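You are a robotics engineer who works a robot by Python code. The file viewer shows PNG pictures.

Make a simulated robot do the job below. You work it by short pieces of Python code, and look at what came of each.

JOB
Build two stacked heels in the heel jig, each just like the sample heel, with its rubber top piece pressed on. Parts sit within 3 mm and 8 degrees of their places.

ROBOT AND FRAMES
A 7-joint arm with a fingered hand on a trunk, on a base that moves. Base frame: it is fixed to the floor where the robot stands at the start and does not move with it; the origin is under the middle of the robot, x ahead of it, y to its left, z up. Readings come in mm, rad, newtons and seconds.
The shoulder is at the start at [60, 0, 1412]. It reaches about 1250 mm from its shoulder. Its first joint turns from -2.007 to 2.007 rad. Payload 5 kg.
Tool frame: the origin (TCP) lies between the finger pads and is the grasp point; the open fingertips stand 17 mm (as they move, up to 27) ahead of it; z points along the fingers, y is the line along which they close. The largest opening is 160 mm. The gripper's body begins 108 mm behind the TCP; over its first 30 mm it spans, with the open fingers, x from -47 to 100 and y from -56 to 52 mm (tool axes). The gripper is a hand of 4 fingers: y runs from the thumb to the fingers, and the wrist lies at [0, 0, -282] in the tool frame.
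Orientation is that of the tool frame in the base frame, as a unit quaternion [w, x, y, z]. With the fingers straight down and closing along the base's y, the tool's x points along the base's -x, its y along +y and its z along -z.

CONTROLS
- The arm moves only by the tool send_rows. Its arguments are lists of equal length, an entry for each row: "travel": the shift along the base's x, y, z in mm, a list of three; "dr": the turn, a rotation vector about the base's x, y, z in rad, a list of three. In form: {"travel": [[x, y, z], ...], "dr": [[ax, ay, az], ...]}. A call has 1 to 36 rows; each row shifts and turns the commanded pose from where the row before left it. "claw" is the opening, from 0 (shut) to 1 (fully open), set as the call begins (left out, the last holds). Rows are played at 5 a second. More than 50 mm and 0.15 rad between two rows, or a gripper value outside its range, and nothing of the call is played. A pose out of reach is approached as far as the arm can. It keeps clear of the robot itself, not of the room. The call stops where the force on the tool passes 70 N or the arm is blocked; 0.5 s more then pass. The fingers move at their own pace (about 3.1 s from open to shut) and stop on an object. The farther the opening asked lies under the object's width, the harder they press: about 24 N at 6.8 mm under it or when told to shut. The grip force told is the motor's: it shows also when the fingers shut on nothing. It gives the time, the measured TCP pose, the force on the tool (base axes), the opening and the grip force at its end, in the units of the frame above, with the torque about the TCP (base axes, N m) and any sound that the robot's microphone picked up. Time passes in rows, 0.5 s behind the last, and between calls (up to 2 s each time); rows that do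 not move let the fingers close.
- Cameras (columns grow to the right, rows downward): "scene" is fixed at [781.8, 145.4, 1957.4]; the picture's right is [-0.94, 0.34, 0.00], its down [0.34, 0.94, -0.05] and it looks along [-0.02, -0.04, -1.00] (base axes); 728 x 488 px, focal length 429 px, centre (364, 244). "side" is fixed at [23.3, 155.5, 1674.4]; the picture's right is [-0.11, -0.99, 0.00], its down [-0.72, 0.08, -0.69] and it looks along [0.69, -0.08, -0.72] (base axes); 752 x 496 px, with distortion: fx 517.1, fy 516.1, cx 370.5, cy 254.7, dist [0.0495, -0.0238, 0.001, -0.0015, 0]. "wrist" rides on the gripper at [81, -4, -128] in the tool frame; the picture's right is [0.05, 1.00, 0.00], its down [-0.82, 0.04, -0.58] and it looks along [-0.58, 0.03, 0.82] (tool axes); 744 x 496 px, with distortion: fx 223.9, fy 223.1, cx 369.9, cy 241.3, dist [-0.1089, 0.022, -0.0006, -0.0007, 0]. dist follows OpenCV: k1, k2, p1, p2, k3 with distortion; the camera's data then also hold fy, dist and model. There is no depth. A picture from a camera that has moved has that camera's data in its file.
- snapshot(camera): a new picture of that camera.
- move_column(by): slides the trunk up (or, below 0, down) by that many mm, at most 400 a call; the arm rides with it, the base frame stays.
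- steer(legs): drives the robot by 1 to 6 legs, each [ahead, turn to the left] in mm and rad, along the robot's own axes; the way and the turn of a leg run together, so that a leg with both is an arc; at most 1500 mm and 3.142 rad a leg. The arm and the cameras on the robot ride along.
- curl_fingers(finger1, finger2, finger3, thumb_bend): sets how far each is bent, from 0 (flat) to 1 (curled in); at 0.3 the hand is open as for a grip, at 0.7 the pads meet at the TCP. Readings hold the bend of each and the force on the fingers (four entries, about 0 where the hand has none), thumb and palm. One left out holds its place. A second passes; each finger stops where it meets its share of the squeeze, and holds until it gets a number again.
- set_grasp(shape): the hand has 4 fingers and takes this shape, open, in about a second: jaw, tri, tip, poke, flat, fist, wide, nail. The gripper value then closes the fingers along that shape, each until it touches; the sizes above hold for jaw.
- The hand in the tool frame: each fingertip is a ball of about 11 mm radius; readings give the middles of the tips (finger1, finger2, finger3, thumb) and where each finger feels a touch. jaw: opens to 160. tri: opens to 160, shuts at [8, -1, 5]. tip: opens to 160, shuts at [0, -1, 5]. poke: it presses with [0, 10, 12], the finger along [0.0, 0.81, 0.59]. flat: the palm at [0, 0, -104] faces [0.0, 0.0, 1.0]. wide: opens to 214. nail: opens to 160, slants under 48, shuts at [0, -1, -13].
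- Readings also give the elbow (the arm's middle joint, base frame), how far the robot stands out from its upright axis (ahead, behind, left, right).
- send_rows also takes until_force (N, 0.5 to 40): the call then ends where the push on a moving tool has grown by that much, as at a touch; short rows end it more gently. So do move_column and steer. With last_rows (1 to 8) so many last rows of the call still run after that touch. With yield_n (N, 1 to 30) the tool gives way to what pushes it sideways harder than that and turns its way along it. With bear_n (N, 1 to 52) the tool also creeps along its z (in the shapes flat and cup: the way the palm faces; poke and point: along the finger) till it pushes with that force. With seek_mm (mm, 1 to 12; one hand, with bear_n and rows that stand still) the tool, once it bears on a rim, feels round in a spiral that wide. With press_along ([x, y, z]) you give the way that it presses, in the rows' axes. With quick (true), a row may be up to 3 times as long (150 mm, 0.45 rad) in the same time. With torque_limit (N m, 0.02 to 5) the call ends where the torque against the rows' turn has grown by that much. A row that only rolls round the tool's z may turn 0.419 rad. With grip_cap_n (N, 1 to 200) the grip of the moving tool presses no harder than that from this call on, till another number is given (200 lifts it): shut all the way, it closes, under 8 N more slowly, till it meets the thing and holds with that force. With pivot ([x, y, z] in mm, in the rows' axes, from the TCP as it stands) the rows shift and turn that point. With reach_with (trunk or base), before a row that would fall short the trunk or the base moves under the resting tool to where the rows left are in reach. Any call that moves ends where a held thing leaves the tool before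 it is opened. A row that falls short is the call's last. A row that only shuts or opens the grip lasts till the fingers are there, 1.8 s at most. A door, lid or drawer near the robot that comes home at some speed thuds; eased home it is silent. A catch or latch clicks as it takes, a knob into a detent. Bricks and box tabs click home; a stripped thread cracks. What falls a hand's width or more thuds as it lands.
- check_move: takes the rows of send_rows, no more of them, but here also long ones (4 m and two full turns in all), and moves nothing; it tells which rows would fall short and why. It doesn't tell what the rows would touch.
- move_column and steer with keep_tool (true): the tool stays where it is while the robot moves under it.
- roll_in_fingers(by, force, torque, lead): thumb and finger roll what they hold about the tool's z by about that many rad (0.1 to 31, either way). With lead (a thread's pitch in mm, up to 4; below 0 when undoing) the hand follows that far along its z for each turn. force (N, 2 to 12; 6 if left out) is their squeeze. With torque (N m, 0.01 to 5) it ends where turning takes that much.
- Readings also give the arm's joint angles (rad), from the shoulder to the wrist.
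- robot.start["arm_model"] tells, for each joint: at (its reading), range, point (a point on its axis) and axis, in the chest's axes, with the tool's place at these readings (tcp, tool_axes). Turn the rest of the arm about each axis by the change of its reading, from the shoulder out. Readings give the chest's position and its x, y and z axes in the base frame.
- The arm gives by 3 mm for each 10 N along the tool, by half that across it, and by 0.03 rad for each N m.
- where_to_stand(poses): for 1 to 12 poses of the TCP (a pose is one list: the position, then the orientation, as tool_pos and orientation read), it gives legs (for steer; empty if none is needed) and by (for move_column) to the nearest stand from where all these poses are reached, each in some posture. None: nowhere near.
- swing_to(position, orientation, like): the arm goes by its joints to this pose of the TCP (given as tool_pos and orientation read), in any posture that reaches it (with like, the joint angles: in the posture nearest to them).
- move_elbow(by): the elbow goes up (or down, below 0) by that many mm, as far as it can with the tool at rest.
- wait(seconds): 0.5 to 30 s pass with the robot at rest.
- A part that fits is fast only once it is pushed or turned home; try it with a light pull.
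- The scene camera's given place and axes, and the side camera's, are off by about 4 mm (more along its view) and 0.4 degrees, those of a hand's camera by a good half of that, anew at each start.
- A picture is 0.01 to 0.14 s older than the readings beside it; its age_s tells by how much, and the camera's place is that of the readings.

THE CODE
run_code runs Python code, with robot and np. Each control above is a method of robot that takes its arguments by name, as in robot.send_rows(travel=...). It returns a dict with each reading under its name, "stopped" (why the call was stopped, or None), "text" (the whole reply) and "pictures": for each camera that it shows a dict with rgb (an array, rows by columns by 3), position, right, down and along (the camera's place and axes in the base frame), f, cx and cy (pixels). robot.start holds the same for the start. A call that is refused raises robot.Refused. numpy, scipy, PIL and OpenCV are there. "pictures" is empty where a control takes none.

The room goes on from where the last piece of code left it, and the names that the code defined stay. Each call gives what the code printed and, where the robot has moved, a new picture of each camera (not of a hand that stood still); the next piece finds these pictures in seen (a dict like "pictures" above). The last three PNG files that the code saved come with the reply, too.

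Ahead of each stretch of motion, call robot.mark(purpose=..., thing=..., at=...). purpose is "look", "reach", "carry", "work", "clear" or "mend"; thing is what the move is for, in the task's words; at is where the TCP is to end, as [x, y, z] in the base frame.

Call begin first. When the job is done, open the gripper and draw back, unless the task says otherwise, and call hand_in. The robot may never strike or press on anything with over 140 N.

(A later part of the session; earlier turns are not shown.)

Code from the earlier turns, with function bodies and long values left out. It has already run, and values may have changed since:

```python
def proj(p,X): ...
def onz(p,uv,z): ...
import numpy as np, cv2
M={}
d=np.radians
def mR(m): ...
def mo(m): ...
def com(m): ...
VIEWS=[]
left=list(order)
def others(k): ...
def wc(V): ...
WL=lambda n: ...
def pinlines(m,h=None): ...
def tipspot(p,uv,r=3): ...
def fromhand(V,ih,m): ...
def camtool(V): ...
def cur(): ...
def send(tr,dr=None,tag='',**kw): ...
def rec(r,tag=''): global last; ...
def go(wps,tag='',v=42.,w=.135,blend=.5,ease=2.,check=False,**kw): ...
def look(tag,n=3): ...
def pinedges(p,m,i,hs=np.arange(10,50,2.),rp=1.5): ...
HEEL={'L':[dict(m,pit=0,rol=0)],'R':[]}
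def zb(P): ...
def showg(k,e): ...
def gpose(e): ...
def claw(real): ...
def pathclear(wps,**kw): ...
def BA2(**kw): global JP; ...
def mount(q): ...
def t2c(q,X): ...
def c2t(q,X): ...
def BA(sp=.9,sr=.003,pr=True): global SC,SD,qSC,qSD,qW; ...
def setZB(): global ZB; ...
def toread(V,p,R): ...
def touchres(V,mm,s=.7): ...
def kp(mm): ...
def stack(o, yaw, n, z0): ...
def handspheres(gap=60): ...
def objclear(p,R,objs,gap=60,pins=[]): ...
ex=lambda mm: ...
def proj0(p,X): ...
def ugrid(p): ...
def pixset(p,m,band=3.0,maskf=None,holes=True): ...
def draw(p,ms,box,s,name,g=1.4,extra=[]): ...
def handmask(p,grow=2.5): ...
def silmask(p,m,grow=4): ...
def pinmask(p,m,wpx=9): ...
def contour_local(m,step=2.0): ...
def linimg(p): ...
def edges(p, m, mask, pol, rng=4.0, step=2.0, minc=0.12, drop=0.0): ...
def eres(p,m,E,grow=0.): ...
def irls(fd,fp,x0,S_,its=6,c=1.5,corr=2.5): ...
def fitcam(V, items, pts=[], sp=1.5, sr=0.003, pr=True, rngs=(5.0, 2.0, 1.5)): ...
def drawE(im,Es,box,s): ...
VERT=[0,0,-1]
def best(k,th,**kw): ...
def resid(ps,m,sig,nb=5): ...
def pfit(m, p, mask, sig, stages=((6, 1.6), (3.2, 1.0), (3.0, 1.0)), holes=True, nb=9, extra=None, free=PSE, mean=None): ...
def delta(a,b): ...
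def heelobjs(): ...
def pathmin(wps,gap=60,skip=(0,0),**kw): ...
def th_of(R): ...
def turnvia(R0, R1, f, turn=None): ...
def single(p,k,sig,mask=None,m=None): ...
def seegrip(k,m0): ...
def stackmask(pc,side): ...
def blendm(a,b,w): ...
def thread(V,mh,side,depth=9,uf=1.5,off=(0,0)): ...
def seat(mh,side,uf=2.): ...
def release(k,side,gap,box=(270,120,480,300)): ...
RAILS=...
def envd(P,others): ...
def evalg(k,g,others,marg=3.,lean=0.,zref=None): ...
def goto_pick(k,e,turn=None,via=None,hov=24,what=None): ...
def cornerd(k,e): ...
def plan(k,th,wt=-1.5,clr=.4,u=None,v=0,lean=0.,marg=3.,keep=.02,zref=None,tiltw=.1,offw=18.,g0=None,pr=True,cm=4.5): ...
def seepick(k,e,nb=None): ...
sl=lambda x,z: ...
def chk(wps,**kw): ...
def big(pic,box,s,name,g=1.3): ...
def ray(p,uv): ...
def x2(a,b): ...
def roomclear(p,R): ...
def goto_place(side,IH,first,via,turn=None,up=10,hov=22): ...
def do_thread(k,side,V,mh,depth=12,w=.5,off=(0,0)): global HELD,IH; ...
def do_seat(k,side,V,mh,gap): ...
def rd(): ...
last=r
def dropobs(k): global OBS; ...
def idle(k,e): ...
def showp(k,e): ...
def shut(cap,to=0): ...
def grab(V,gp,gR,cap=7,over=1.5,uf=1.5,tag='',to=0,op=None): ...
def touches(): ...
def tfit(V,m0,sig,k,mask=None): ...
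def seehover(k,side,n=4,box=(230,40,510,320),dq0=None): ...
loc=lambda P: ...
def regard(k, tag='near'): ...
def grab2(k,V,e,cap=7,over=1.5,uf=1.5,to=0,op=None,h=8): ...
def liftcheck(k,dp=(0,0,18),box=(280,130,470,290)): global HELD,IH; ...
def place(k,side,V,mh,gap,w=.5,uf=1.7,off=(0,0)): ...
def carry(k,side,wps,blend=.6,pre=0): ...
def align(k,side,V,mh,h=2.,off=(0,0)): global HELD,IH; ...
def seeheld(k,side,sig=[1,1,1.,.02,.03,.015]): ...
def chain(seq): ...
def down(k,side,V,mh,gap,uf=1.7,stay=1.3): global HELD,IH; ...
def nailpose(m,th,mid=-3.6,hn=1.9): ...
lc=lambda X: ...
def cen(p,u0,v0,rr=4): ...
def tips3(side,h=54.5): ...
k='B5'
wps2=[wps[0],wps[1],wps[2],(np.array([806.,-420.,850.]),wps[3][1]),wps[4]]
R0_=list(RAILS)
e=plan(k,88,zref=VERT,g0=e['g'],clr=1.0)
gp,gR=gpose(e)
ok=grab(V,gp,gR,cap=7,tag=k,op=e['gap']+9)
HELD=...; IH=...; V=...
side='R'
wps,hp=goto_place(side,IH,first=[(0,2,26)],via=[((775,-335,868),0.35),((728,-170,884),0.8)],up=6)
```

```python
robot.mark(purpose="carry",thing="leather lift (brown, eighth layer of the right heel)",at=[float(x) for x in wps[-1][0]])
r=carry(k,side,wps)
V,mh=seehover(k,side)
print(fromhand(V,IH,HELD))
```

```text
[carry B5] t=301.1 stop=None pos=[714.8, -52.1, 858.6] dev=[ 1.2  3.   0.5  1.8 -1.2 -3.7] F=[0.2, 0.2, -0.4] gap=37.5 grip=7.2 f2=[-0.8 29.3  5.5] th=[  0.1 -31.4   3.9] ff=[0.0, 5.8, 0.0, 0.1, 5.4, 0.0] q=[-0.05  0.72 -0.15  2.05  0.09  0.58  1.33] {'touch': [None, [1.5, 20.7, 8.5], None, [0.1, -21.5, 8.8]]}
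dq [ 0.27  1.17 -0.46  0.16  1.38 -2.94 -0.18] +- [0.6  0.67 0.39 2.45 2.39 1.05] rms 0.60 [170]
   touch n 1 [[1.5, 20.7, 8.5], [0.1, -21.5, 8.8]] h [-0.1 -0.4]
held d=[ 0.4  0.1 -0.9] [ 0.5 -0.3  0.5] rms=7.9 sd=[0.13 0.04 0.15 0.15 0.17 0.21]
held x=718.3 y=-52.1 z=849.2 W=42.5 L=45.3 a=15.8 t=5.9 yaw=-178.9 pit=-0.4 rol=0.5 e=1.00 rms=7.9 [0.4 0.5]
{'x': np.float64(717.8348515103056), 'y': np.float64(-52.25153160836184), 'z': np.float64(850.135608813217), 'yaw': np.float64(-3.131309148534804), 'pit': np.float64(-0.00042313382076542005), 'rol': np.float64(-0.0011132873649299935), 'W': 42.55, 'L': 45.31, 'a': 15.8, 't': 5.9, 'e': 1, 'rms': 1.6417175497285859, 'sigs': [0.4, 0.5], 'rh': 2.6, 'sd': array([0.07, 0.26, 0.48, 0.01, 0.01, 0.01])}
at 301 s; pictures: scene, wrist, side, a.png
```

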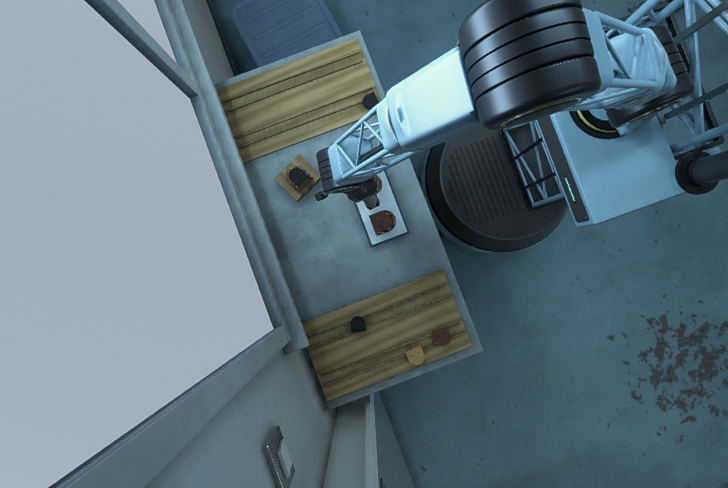

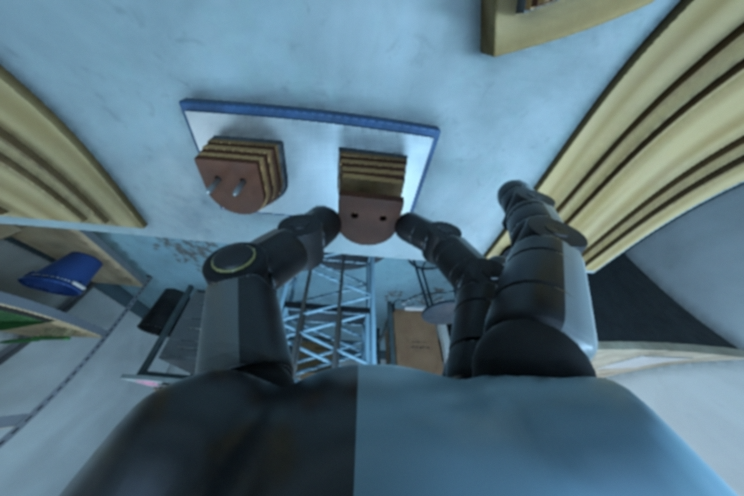

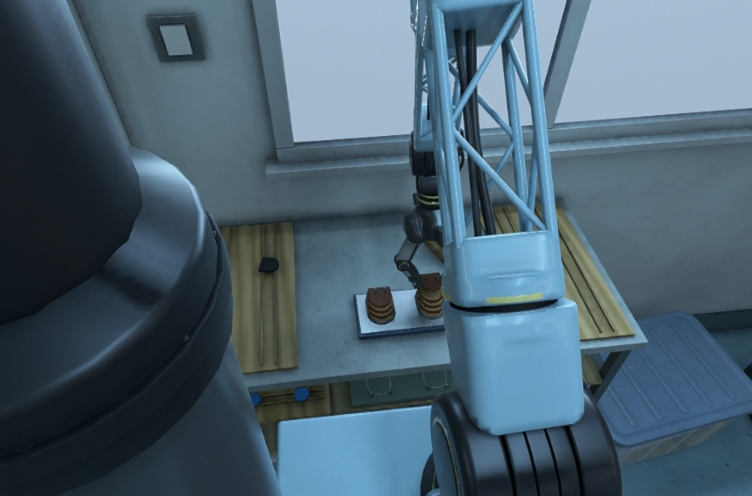

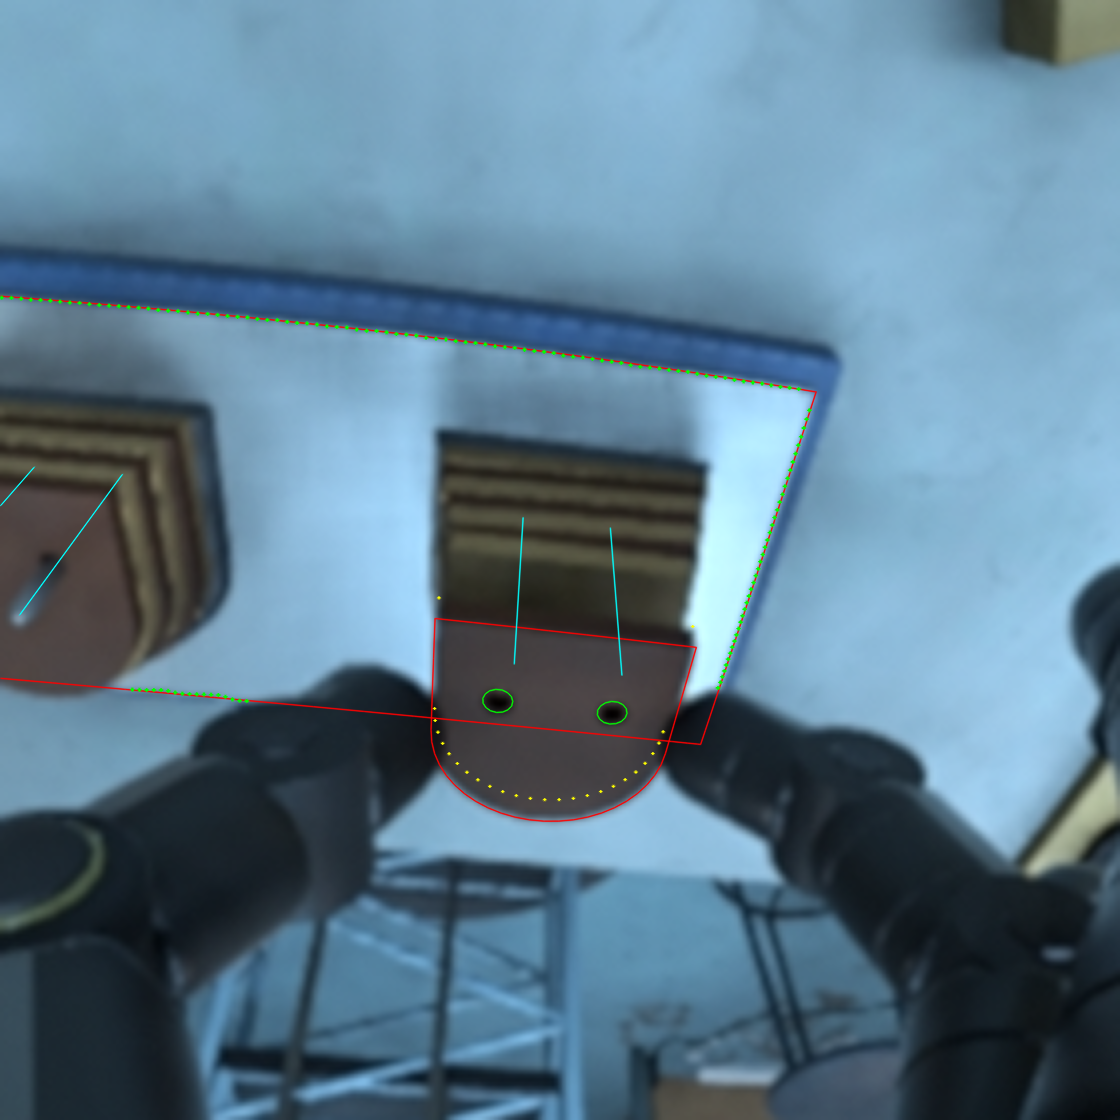

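```python
mh=blendm(fromhand(V,IH,HELD),mh,.6)
robot.mark(purpose="carry",thing="leather lift (brown, eighth layer of the right heel)",at=[714.0,-54.7,842.0])
r=align(k,side,V,mh,h=1.5)
V,mh=seeheld(k,side,[.7,.7,.4,.02,.01,.01])
pc=wc(V)
for i in (0,1):
    X=pinlines(HEEL['L'][0],54.5)[i][1]; uv=proj(pc,X[None])[0]; s_=tipspot(pc,uv,3); print('left pin residual',uv,s_,onz(pc,np.array(s_[:2]),X[2])-X)
print(HEEL['R'][0]['x'],HEEL['R'][0]['y'])
```

```text
corr [-0.8 -2.5 -4.6] [ 0.3 -0.2  0. ]
[align] t=301.8 stop=None pos=[715.3, -55.4, 855.2] dev=[ 2.1  1.3  1.8 -3.7  3.6 -3.6] F=[0.0, -0.5, 0.8] gap=37.5 grip=6.7 f2=[-0.8 29.3  5.5] th=[  0.1 -31.4   3.9] ff=[0.0, 5.8, 0.0, 0.1, 5.4, 0.0] q=[-0.04  0.72 -0.14  2.05  0.09  0.57  1.32] {'touch': [None, [1.8, 21.0, 8.1], None, [0.2, -21.9, 9.3]]}
dq [ 0.93  0.5   0.25  0.02  1.47 -0.61 -0.27] +- [0.59 0.66 0.41 2.45 2.42 1.06] rms 0.53 [164]
d=[0.6 0.3 0.4] [0.7 0.4 0.7] rms=7.8 sd=[0.14 0.05 0.17 0.16 0.17 0.21]
held x=719.4 y=-54.5 z=846.7 W=42.5 L=45.3 a=15.8 t=5.9 yaw=-178.4 pit=0.3 rol=0.8 e=1.00 rms=7.8 [0.4 0.5]
left pin residual [202.1  194.18] [201.44 195.12] [[-0.92  0.84  0.  ]]
left pin residual [229.02 196.47] [229.31 196.88] [[-0.35 -0.11  0.  ]]
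717.2888917113249 -54.66010845943468
at 302 s; pictures: scene, wrist, side, a.png
```

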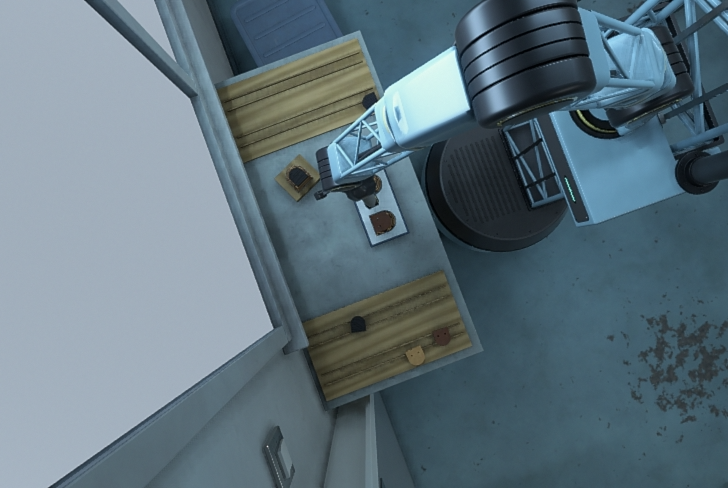

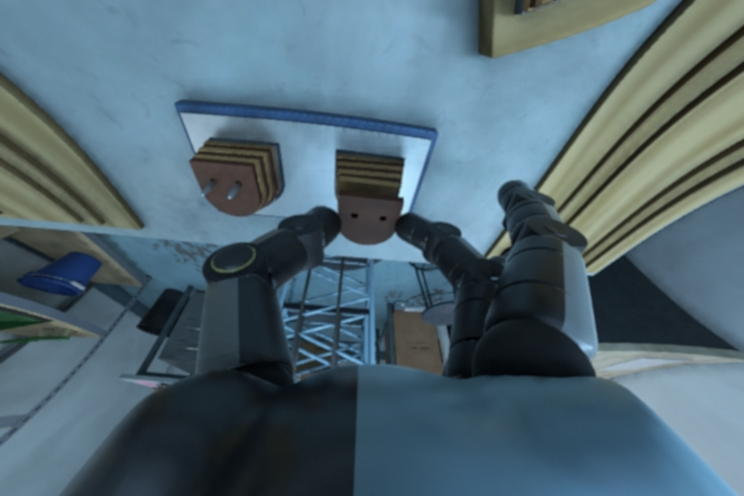

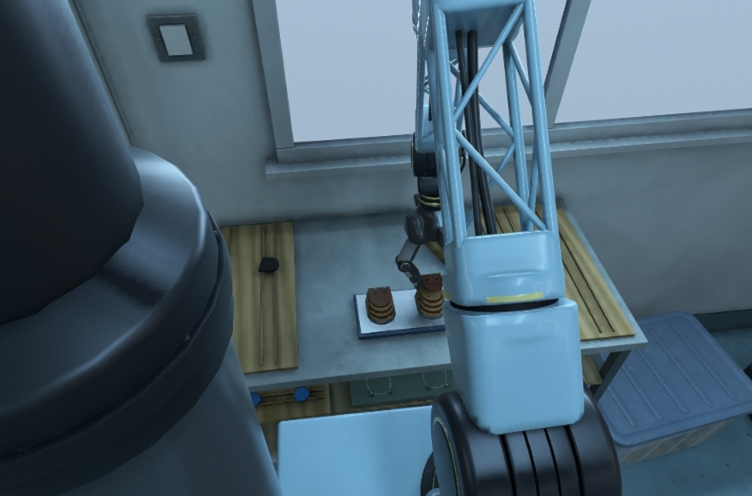

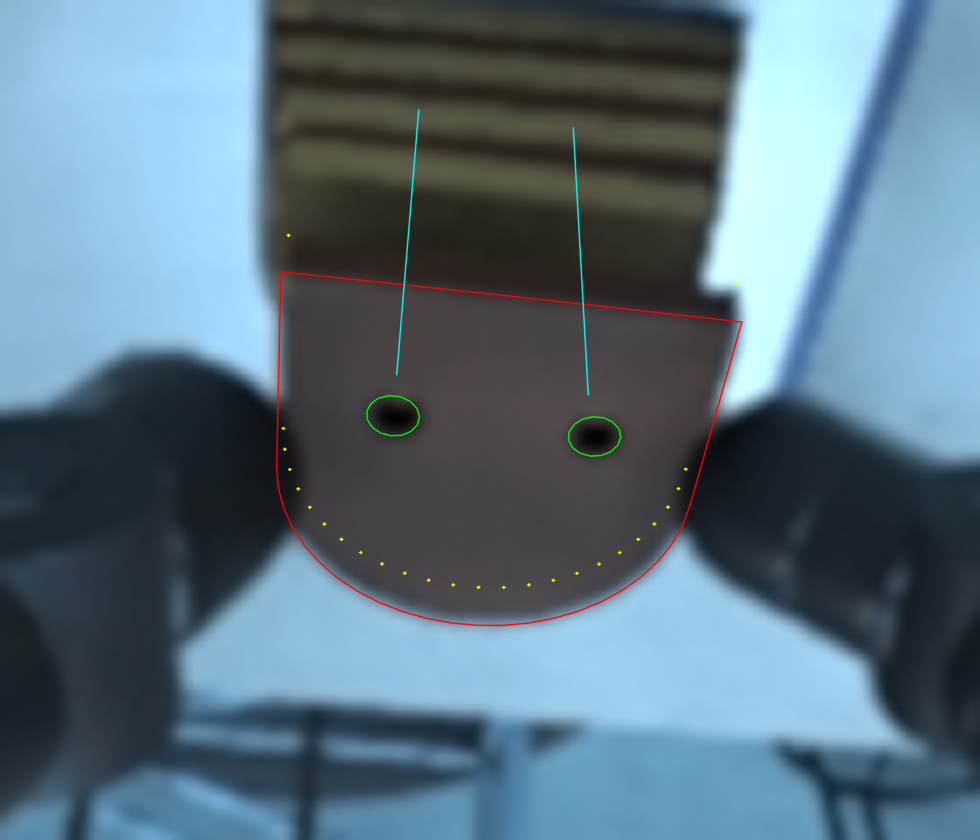

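```python
mh=blendm(fromhand(V,IH,HELD),mh,.35); print(mh['x'],mh['y'],mh['z'])
robot.mark(purpose="carry",thing="leather lift (brown, eighth layer of the right heel)",at=[713.6,-55.4,841.5])
out=down(k,side,V,mh,54.)
print(len(HEEL['R']), left)
```

```text
718.991779520091 -54.71732176025794 846.4246194827231
[seat] t=303.6 stop=None pos=[712.3, -56.9, 841.8] dev=[-0.  -1.1  1.2 -2.1  2.  -2.2] F=[0.5, 0.6, 1.1] gap=37.5 grip=7.2 f2=[-0.4 28.   6.1] th=[  0.1 -31.4   3.9] ff=[0.0, 5.6, 0.0, 0.0, 5.5, 0.0] q=[-0.04  0.74 -0.14  2.05  0.09  0.55  1.32] {'touch': [None, [1.1, 21.1, 9.1], None, [0.3, -21.9, 8.5]]}
   corr [-1.7  0.1 -0.5] 1.6 over the seat (of 14.6)
[open] t=305.3 stop=None pos=[712.3, -56.9, 842.1] dev=[-0.  -0.8  1.1 -1.3  1.4  0.4] F=[0.1, 0.4, 0.0] gap=49.2 grip=0.1 f2=[-0.2 35.1  5.3] th=[ -0.1 -37.7   4. ] ff=[0.0, 0.0, 0.1, 0.0, 0.0, 0.0] q=[-0.04  0.74 -0.14  2.05  0.09  0.55  1.32] {'mean force': [-0.09, 0.05, 0.0]}
dq [ 0.97  0.52  1.05  0.45  0.04  0.01 -0.12] +- [0.56 0.62 0.48 2.39 2.63 1.07] rms 0.42 [151]
placed d=[ 1.6 -0.2  1.7] [1.5 0.7 0.8] rms=5.9 sd=[0.18 0.07 0.24 0.14 0.25 0.28]
9 ['T4', 'B1', 'RubL', 'RubR']
at 305 s; pictures: scene, wrist, side, a.png
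```

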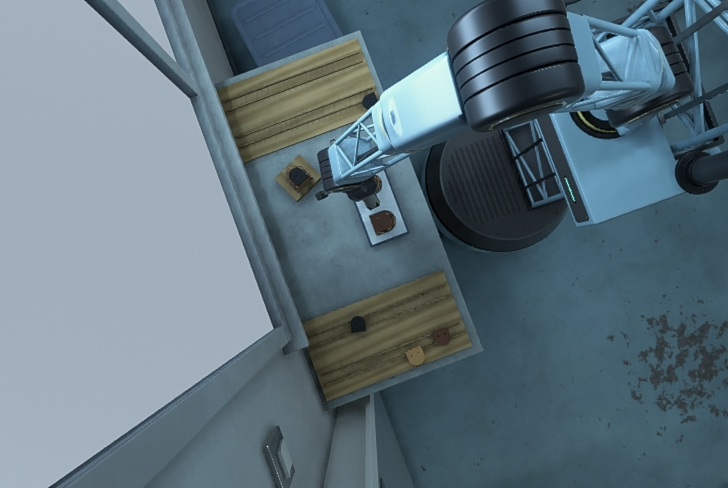

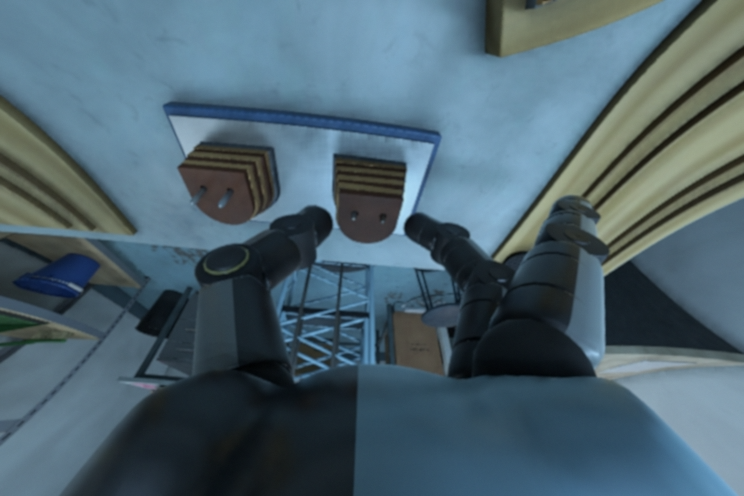

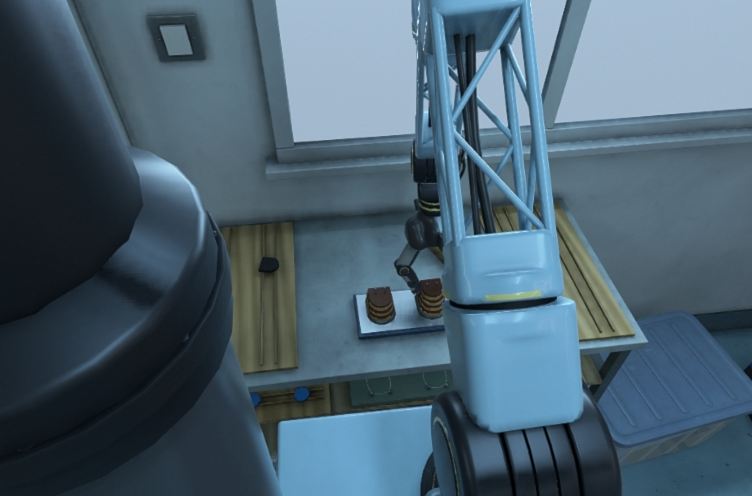

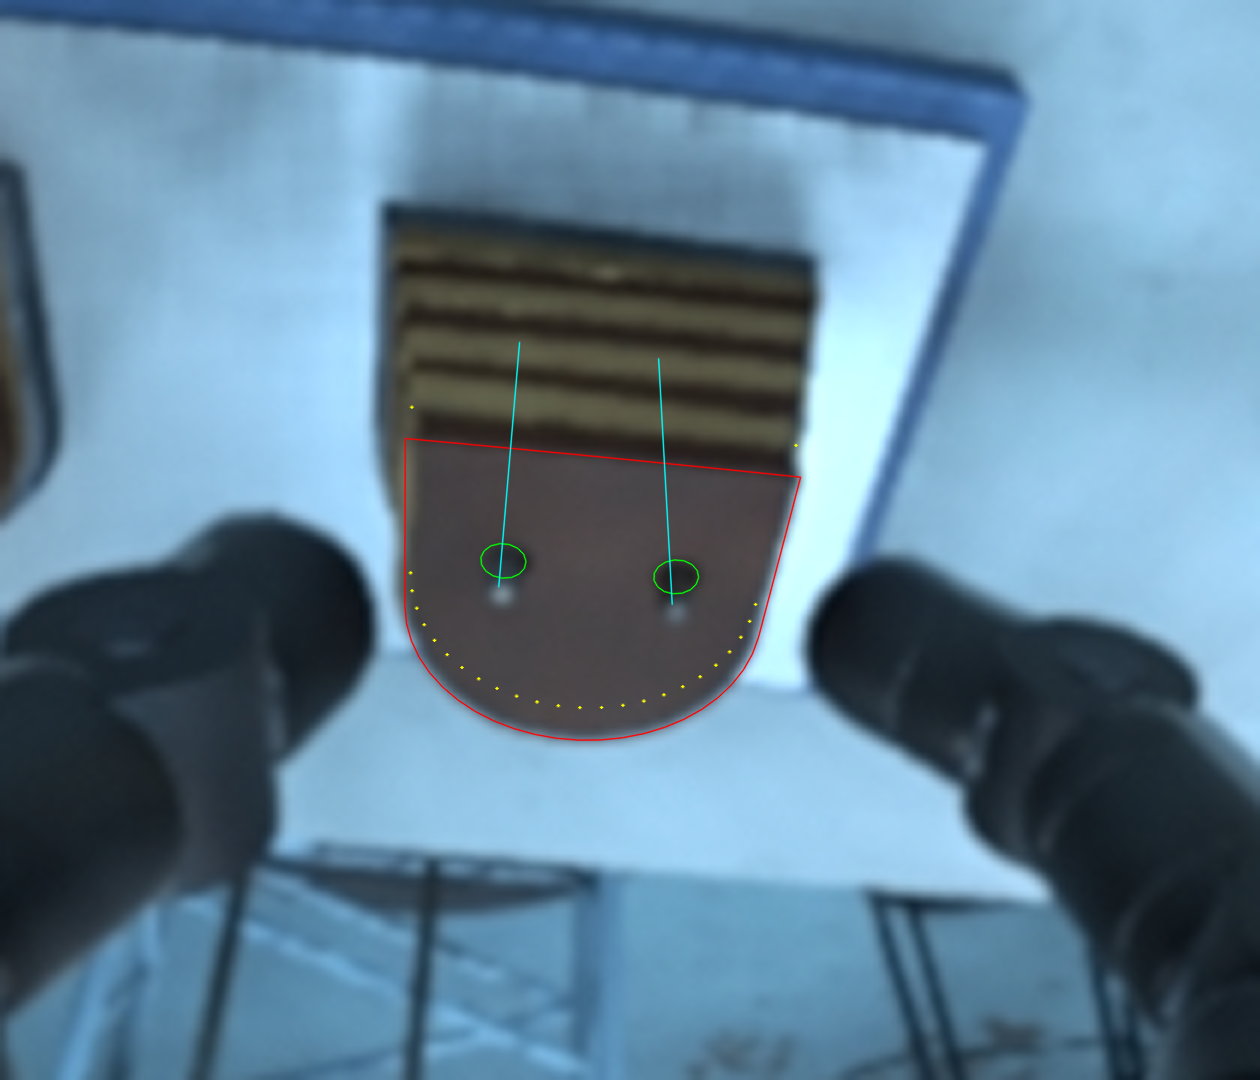

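```python
Vr=VIEWS[-1]; pc=wc(Vr)
PINOBS={'R':[],'L':[]}
for sd_ in 'RL':
  for i in (0,1):
    X=pinlines(HEEL[sd_][0],55.0)[i][1]; uv=proj(pc,X[None])[0]; s_=tipspot(pc,uv,3); print(sd_,i,X,uv,s_,onz(pc,np.array(s_[:2]),X[2])-X)
k='RubR'
for th_ in (-85,95,185):
    e_=best(k,th_,zref=VERT)
print(HEEL['R'][-1]); print(RAILS)
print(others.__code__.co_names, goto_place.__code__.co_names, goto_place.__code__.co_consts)
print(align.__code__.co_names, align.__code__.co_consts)
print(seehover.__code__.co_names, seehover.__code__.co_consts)
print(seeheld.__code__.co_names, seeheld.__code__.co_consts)
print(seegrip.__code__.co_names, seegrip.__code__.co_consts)
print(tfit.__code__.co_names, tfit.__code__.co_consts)
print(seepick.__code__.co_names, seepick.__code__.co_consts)
```

```text
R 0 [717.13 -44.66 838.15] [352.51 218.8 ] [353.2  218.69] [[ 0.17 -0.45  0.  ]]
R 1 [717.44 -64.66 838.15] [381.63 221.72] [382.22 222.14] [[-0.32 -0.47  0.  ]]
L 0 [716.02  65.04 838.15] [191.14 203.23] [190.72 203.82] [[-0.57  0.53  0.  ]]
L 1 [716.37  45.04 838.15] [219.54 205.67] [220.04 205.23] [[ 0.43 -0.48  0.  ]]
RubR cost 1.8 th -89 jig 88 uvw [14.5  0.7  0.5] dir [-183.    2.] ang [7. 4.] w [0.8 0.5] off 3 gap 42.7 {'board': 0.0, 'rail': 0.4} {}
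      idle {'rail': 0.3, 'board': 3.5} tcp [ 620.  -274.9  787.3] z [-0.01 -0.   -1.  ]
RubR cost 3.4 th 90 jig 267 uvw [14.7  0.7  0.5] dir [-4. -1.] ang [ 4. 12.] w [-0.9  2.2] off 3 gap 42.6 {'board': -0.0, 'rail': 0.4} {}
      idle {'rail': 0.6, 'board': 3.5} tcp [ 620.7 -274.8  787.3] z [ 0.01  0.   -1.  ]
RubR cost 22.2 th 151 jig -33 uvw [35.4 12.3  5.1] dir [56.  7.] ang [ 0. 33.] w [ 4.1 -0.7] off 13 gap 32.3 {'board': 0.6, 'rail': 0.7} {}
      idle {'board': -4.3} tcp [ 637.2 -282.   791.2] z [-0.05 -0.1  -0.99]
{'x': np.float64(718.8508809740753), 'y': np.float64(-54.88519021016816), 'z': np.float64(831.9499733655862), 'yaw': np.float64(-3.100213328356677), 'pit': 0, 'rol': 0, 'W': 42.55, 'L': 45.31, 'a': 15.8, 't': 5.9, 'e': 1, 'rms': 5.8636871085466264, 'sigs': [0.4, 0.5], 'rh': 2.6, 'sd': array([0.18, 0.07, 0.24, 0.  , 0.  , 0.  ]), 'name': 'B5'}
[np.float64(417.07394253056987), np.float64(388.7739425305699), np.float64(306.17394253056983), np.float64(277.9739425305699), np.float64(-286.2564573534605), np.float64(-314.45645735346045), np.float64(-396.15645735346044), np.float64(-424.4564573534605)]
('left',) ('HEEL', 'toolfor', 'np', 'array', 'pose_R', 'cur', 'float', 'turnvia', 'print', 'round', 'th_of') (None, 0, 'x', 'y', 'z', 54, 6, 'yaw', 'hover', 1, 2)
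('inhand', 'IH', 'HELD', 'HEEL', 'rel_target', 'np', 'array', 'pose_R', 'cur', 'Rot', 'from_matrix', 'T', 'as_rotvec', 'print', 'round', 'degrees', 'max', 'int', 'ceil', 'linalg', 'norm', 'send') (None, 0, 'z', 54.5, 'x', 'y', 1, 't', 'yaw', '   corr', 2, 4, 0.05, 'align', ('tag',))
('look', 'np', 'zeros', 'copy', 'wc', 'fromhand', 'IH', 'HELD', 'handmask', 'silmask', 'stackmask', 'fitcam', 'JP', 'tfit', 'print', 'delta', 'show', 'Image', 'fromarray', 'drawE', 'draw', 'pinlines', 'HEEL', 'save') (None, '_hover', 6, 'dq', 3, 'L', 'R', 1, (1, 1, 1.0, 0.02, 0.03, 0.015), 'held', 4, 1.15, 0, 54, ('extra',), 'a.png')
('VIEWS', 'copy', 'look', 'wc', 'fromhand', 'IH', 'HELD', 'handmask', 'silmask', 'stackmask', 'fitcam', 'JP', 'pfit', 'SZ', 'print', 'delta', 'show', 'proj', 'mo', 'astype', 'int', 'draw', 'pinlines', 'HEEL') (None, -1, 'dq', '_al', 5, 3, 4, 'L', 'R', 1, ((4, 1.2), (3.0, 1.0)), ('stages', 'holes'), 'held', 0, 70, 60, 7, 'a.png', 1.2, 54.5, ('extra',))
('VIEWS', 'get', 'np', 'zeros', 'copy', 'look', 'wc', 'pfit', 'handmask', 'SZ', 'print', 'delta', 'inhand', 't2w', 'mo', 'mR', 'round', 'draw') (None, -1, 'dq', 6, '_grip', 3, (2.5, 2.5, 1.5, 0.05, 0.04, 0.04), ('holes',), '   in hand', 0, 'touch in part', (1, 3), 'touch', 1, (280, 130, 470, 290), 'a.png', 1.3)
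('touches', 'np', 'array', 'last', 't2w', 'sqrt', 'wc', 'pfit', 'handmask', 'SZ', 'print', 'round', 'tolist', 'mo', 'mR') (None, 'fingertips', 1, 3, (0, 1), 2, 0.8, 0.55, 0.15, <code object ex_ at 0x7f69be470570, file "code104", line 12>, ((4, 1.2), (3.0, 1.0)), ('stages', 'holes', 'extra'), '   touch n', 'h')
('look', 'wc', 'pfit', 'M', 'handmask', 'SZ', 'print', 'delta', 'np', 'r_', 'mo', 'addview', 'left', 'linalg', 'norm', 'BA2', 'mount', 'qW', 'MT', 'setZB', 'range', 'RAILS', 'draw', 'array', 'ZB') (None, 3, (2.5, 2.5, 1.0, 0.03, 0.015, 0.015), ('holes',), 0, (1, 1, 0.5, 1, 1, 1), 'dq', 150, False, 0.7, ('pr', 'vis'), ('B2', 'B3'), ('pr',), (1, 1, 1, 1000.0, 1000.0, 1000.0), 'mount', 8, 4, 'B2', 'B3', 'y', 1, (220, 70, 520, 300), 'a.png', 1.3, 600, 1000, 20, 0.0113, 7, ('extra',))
at 305 s; pictures: none, as the robot has not moved
```

```python
e0=best(k,-85,zref=VERT)
for wt_ in (2.0,3.0):
    e=plan(k,-85,wt=wt_,v=0,clr=1.0,g0=e0['g'])
    print(e['b1'],e['b2'],e['p1'],e['p2'])
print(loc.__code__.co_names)
m=M[k]
for b in (e['b1'],e['b2']): print(mR(m).T@(b-mo(m)))
print(com(m), mR(m).T@(com(m)-mo(m)))
```

```text
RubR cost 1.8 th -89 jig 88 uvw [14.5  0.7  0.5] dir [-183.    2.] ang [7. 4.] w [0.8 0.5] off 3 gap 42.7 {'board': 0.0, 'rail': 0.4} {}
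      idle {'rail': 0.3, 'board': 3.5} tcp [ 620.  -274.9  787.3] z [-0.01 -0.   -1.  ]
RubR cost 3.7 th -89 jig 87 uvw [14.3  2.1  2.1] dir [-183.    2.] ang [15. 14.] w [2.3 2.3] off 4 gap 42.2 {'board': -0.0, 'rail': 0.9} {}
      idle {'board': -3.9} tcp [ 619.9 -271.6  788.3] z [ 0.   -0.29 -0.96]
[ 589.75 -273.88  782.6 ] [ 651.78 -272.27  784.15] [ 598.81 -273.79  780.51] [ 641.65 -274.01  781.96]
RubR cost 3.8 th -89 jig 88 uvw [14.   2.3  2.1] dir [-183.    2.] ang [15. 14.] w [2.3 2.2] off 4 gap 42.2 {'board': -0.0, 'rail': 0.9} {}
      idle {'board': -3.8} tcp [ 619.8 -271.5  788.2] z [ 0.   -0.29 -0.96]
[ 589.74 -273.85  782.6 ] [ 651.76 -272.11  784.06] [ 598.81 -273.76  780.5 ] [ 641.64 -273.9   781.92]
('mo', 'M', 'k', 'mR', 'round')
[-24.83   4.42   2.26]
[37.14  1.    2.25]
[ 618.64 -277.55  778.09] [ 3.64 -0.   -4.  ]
at 305 s; pictures: none, as the robot has not moved
```

```python
print(VERT)
for a_ in (0,6,11,17):
    zr=np.array([0,-np.sin(d(a_)),-np.cos(d(a_))])*(1 if VERT[2]<0 else -1)
    e=plan(k,-86,wt=2.3,v=0,clr=0.8,g0=e0['g'],zref=zr,offw=6.)
    print(a_,[np.round(mR(m).T@(b-mo(m)),1) for b in (e['b1'],e['b2'])])
```

```text
[0, 0, -1]
RubR cost 1.6 th -89 jig 87 uvw [15.7  1.   0.8] dir [-183.    2.] ang [8. 7.] w [0.9 1. ] off 3 gap 42.7 {'board': 0.1, 'rail': 0.8} {}
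      idle {'rail': 0.4, 'board': 3.2} tcp [ 620.  -274.5  787.5] z [-0. -0. -1.]
0 [array([-25.1,   3.6,   0.9]), array([37.4, -0.5,  1. ])]
RubR cost 2.4 th -89 jig 87 uvw [16.3  1.6  1.3] dir [-183.    2.] ang [11. 10.] w [1.6 1.5] off 3 gap 42.6 {'board': 0.0, 'rail': 0.7} {}
      idle {'rail': 4.0, 'board': 0.8} tcp [ 619.9 -273.2  787.9] z [-0.   -0.1  -0.99]
6 [array([-25. ,   4. ,   1.6]), array([37.3,  0.3,  1.5])]
RubR cost 3.3 th -89 jig 87 uvw [14.6  1.7  1.8] dir [-184.    2.] ang [13. 12.] w [2.  1.9] off 3 gap 42.4 {'board': 0.0, 'rail': 0.7} {}
      idle {'board': -1.5} tcp [ 619.9 -272.5  788.2] z [-0.   -0.19 -0.98]
11 [array([-24.9,   4.3,   2. ]), array([37.2,  0.3,  1.9])]
RubR cost 4.0 th -89 jig 87 uvw [15.1  2.   2.1] dir [-183.    2.] ang [15. 14.] w [2.2 2.3] off 4 gap 42.2 {'board': -0.0, 'rail': 0.7} {}
      idle {'board': -4.1} tcp [ 619.8 -271.7  788.3] z [ 0.   -0.29 -0.96]
17 [array([-24.8,   4.3,   2.2]), array([37.1,  0.8,  2.3])]
at 305 s; pictures: none, as the robot has not moved
```

```python
zr=-mR(m)[:,2]
def rubgrip(k,vv=0.35,az=-177.,ww=2.3):
    m=M[k]; zr=-mR(m)[:,2]
    g=np.array([6.,vv,ww,d(az),0.0])
    e=evalg(k,g,others(k),zref=zr); e['g']=g
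    print('centres',[np.round(mR(m).T@(b-mo(m)),1) for b in (e['b1'],e['b2'])],'ang',np.round(e['ang'],0),'cl',{a:round(float(b),1) for a,b in e['cl'].items()},'gap',e['gap'])
    print('world',e['b1'],e['b2'],'tcp',gpose(e)[0],'th',th_of(gpose(e)[1]),'z',gpose(e)[1][:,2])
    return e
e=rubgrip(k)
gp,gR=gpose(e)
# nail corners in the world
for nm,c,dy,dz,hw in (('finger',e['b1'],0,12.5,6.5),('thumb',e['b2'],-4.5,14.3,7.5)):
    print(nm,[np.round(c+gR@np.array([s*hw,dy,dz]),1) for s in (-1,1)])
print('rail y',RAILS[4]+0.0113*55)
```

```text
centres [array([-25. ,  -1.3,   1.3]), array([36.9,  2. ,  3.1])] ang [ 9. 17.] cl {'board': 0.5, 'rail': -1.2} gap 42.159228515625
world [ 590.02 -279.58  783.3 ] [ 651.39 -270.96  784.6 ] tcp [ 619.66 -273.94  788.84] th -82.36524656092115 z [ 0.03 -0.28 -0.96]
finger [array([ 589.6, -277. ,  769.5]), array([ 591.2, -289.3,  773.2])]
thumb [array([ 655.3, -267.3,  768.7]), array([ 657.2, -281.6,  773. ])]
rail y -285.6349573534605
at 305 s; pictures: none, as the robot has not moved
```

```python
def rubgrip(k,vv=0.35,az=-177.,ww=2.6,el=1.0):
    m=M[k]; zr=-mR(m)[:,2]
    g=np.array([6.,vv,ww,d(az),d(el)])
    e=evalg(k,g,others(k),zref=zr); e['g']=g
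    print('centres',[np.round(mR(m).T@(b-mo(m)),1) for b in (e['b1'],e['b2'])],'ang',np.round(e['ang'],0),'cl',{a:round(float(b),1) for a,b in e['cl'].items()},'gap',e['gap'])
    gp,gR=gpose(e)
    print('world',e['b1'],e['b2'],'tcp',gp,'th',th_of(gR),'z',gR[:,2])
    for nm,c,dy,dz,hw in (('finger',e['b1'],0,12.5,6.5),('thumb',e['b2'],-4.5,14.3,7.5)):
        print(nm,[np.round(c+gR@np.array([s*hw,dy,dz]),1) for s in (-1,1)])
    return e
e=rubgrip(k)
wps,gp=goto_pick(k,e,via=[((700,-95,882),0.15),((650,-200,870),0.65)])
print([ (np.round(w[0],1).tolist(), round(float(th_of(w[1])),1)) for w in wps])
txt=chk(wps,blend=.8); c_=pathmin(wps,gap=54,blend=.8); print(c_)
```

```text
centres [array([-24.8,  -1.3,   2.1]), array([36.9,  2. ,  2.9])] ang [14. 16.] cl {'board': 0.2, 'rail': -1.4} gap 42.04814453125
world [ 590.15 -279.32  784.11] [ 651.47 -271.02  784.37] tcp [ 619.85 -273.82  789.14] th -82.36524656092116 z [ 0.01 -0.29 -0.96]
finger [array([ 589.5, -276.7,  770.3]), array([ 591.1, -289.1,  774. ])]
thumb [array([ 655.2, -267.4,  768.4]), array([ 657.1, -281.7,  772.7])]
rows 16 sample 87.0 heels [  4.   8.  19.  26. 141. 151. 153. 153.] 26.0 room 136.0
[([712.5, -56.5, 866.5], 5.2), ([700.0, -95.0, 882.0], -8.0), ([650.0, -200.0, 870.0], -51.8), ([618.9, -253.7, 856.2], -82.4), ([619.5, -266.9, 812.1], -82.4)]
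16 every row is in reach
fingertips at the last pose, as now bent (base frame): [[500.0, -307.0, 838.0], [585.0, -273.0, 808.0], [493.0, -250.0, 820.0], [658.0, -262.0, 808.0]]
rows 16 sample 87.0 heels [  6.   9.  20.  26. 141. 151. 153. 153.] 26.0 room 136.0
[[ 86.59   6.11 136.08]
 [ 91.26   8.98 137.17]
 [108.3   20.48 144.3 ]
 [136.76  25.61 156.35]
 [148.34  29.21 168.57]
 [143.5   32.77 182.27]
 [140.59  39.18 197.52]
 [140.25  51.17 214.21]
 [141.78  64.6  232.2 ]
 [145.43  80.68 250.55]
 [150.01  96.72 253.68]
 [155.53 110.85 256.96]
 [163.53 125.46 261.22]
 [173.54 140.9  266.6 ]
 [179.94 150.88 272.37]
 [180.64 152.89 277.39]
 [180.   153.08 279.6 ]]
at 305 s; pictures: scene, wrist, side
```

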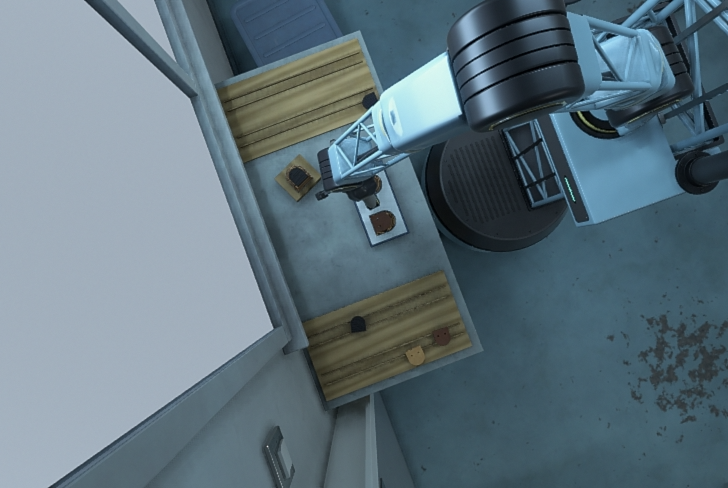

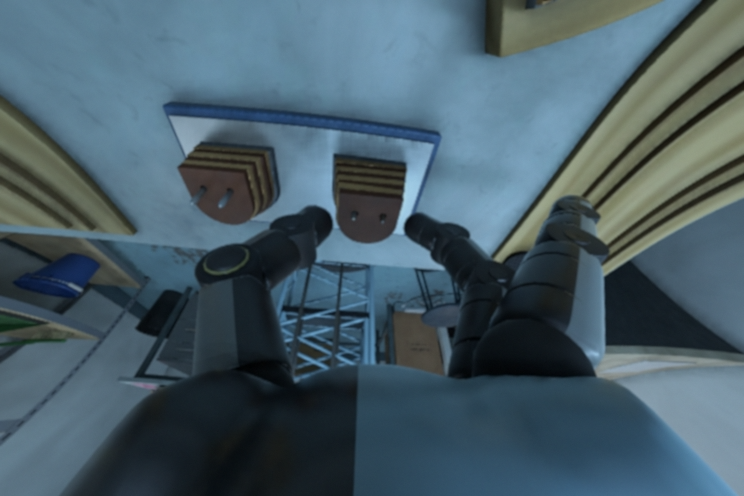

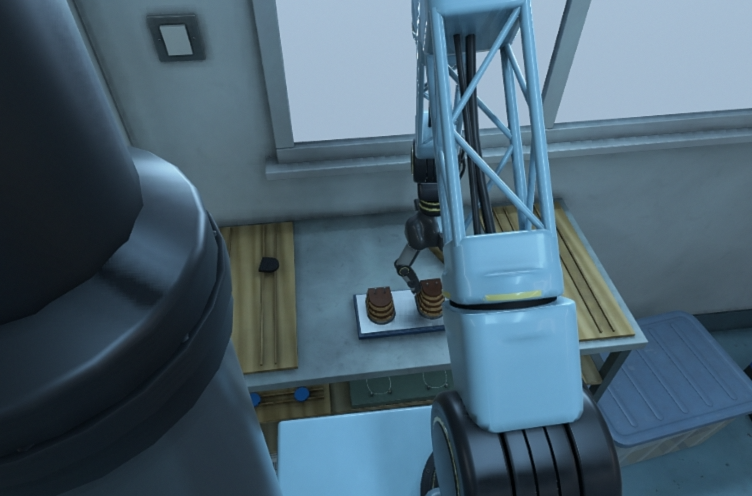

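```python
robot.mark(purpose="reach",thing="rubber top piece (right heel)",at=[float(x) for x in gp])
wps2=[wps[0],wps[1],wps[2],(np.array([621.,-254.,848.]),wps[3][1]),wps[4]]
r=go(wps2,'to RubR',blend=.8)
R0_=list(RAILS); V=seepick(k,e); RAILS[:]=R0_
print(M[k])
e=rubgrip(k)
```

```text
[to RubR] t=308.9 stop=None pos=[620.2, -264.4, 811.1] dev=[ 0.7  2.5 -1.  -2.8  2.4  4.4] F=[1.0, -0.2, 0.1] gap=49.1 grip=0.1 f2=[-0.2 35.1  5.3] th=[ -0.1 -37.7   4. ] ff=[0.0, 0.0, 0.1, 0.0, 0.0, 0.0] q=[ 0.1   0.78 -0.35  2.31  0.74 -0.04  1.93] {}
RubR d=[-0.5 -0.3  1.3] [-0.6  0.5  0.5] rms=2.0 sd=[0.09 0.06 0.49 0.17 0.51 0.53]
jig shift [-0.03 -0.02  0.02]
dq [ 0.34  0.13 -0.21  0.12 -0.72  0.24] mount [ 0.24  1.15 -1.  ]
ZB 769.0 B2 775.2
{'x': np.float64(614.8406143444191), 'y': np.float64(-276.7208728644825), 'z': np.float64(781.9517923382983), 'yaw': np.float64(0.07847145518648066), 'pit': np.float64(-0.004099891057727943), 'rol': np.float64(-0.2872262879751963), 'W': 40.5, 'L': 42.7, 'a': 15.8, 't': 8, 'rms': 3.7110053309408464, 'sigs': [0.4, 0.5], 'rh': 2.6}
centres [array([-24.8,  -1.3,   2.1]), array([36.9,  2. ,  2.9])] ang [14. 16.] cl {'board': 0.1, 'rail': -1.5} gap 42.04814453125
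world [ 590.11 -279.28  784.26] [ 651.44 -271.13  784.29] tcp [ 619.84 -273.87  789.19] th -82.44523028432071 z [ 0.01 -0.28 -0.96]
finger [array([ 589.4, -276.7,  770.4]), array([ 591. , -289. ,  774.1])]
thumb [array([ 655.1, -267.5,  768.3]), array([ 657. , -281.8,  772.6])]
at 309 s; pictures: scene, wrist, side, a.png
```

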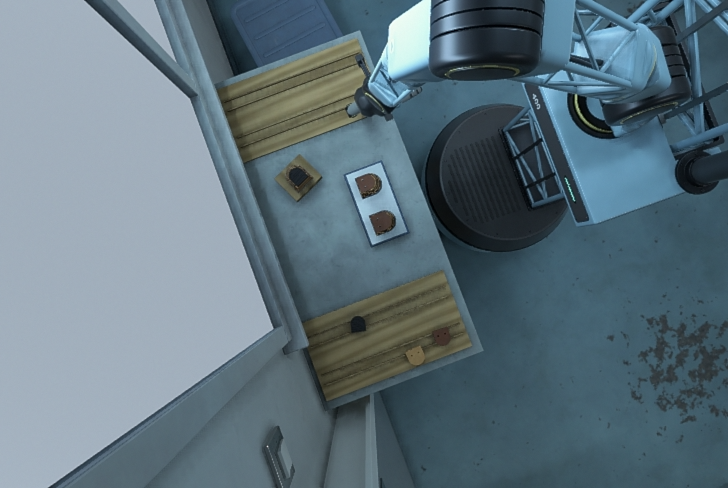

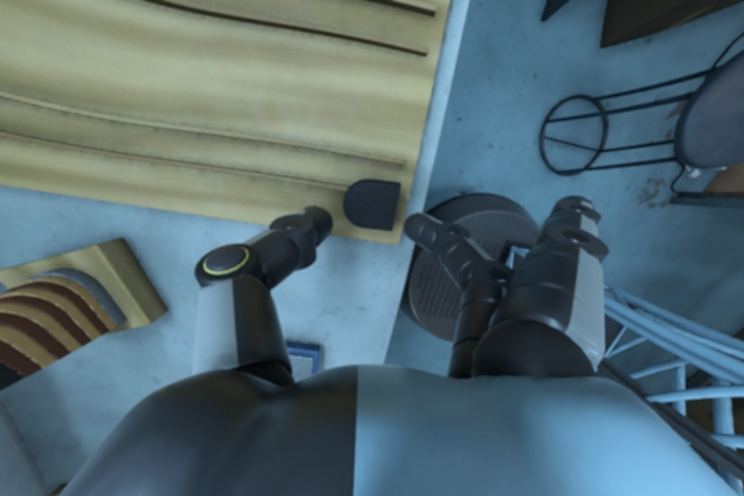

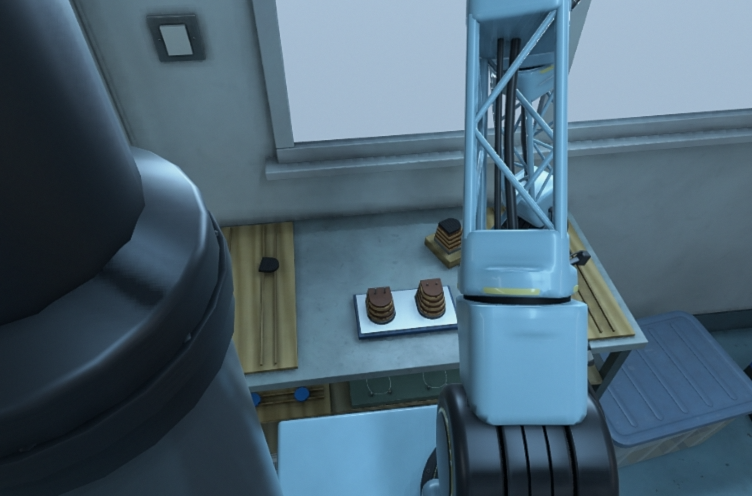

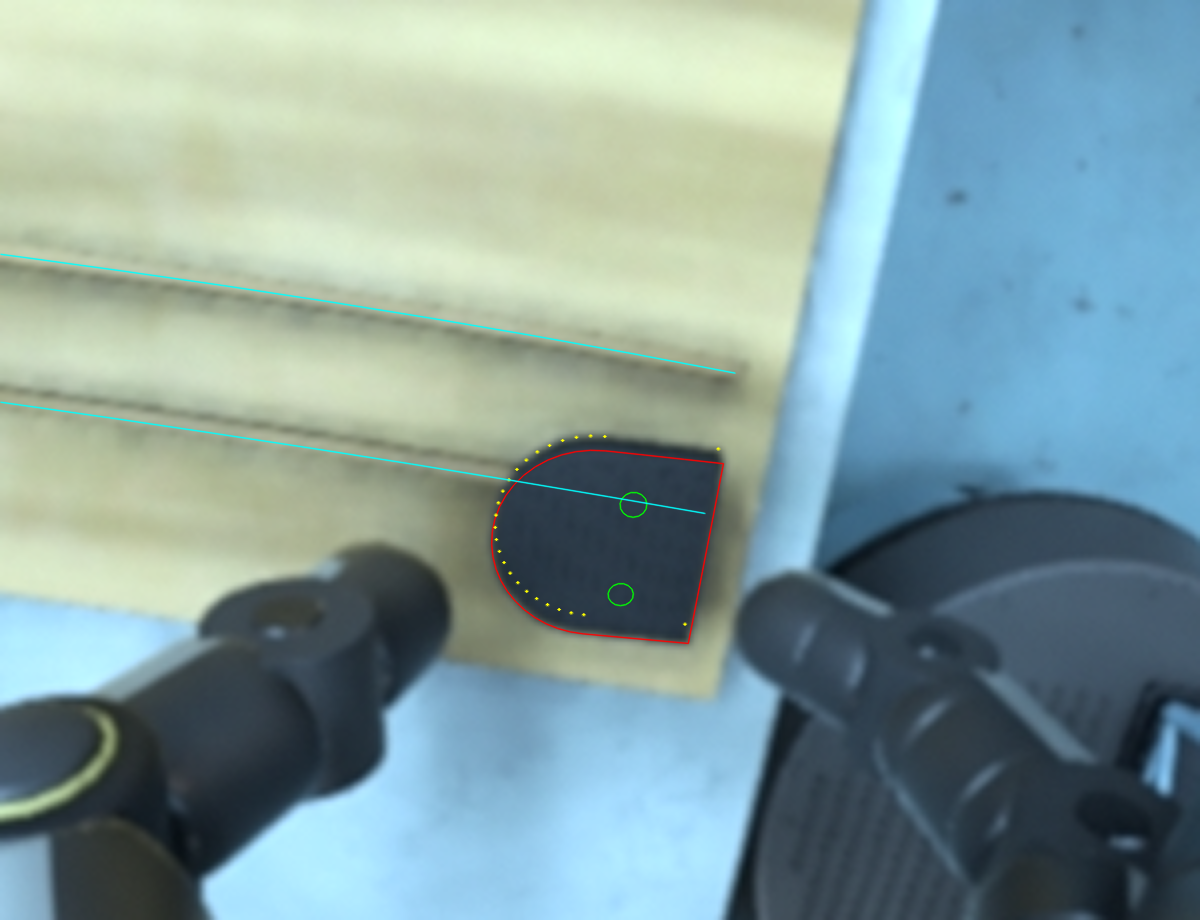

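```python
gp,gR=gpose(e)
robot.mark(purpose="reach",thing="rubber top piece (right heel)",at=[float(x) for x in gp])
ok=grab(V,gp,gR,cap=7,tag=k,over=0.8)
print(ok)
if ok:
    if min(last['finger forces'][1],last['finger forces'][4])<4.5: shut(7)
    V,HELD,IH=seegrip(k,M[k])
```

```text
[down RubR] t=310.8 stop=stopped in row 5: the force on the tool changed by as much a pos=[619.6, -274.0, 790.3] dev=[ 0.2 -0.4  0.2 -5.1 -5.2  7.6] F=[-0.2, 0.6, 1.9] gap=49.1 grip=0.0 f2=[-0.2 35.1  5.3] th=[ -0.1 -37.1   4. ] ff=[0.0, 0.0, 0.0, 0.1, 1.1, 0.0] q=[ 0.17  0.82 -0.29  2.29  0.72 -0.09  1.92] {'touch': [None, None, None, [-8.2, -41.3, 18.1]]}
   stopped 0.8 mm over the plan
[close] t=312.1 stop=None pos=[619.1, -274.1, 790.7] dev=[-0.4 -0.4  0.5  0.4 -0.  -0.9] F=[-0.4, 0.4, 1.0] gap=39.1 grip=7.2 f2=[-0.1 28.6  5.5] th=[  0.1 -31.7   4.2] ff=[0.0, 5.5, 0.0, 0.0, 5.0, 0.1] q=[ 0.16  0.82 -0.3   2.29  0.73 -0.08  1.92] {'mean force': [0.48, 0.34, 0.99], 'touch': [None, [0.4, 20.2, 7.8], None, [0.8, -23.4, 8.6]]}
   idle [[30.0, 114.0, -7.0], [-30.0, 114.0, -6.0]]
   touch angles [12, 23]
True
RubR d=[-0.   0.   1.7] [-0.4  0.8 -0.2] rms=1.7 sd=[0.1  0.07 0.53 0.15 0.49 0.56]
   in hand [0.41 4.79 6.78] touch in part [array([-15.4,  -0.8,  -1. ]), array([28.2,  1.2, -1.8])]
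at 312 s; pictures: scene, wrist, side, a.png
```

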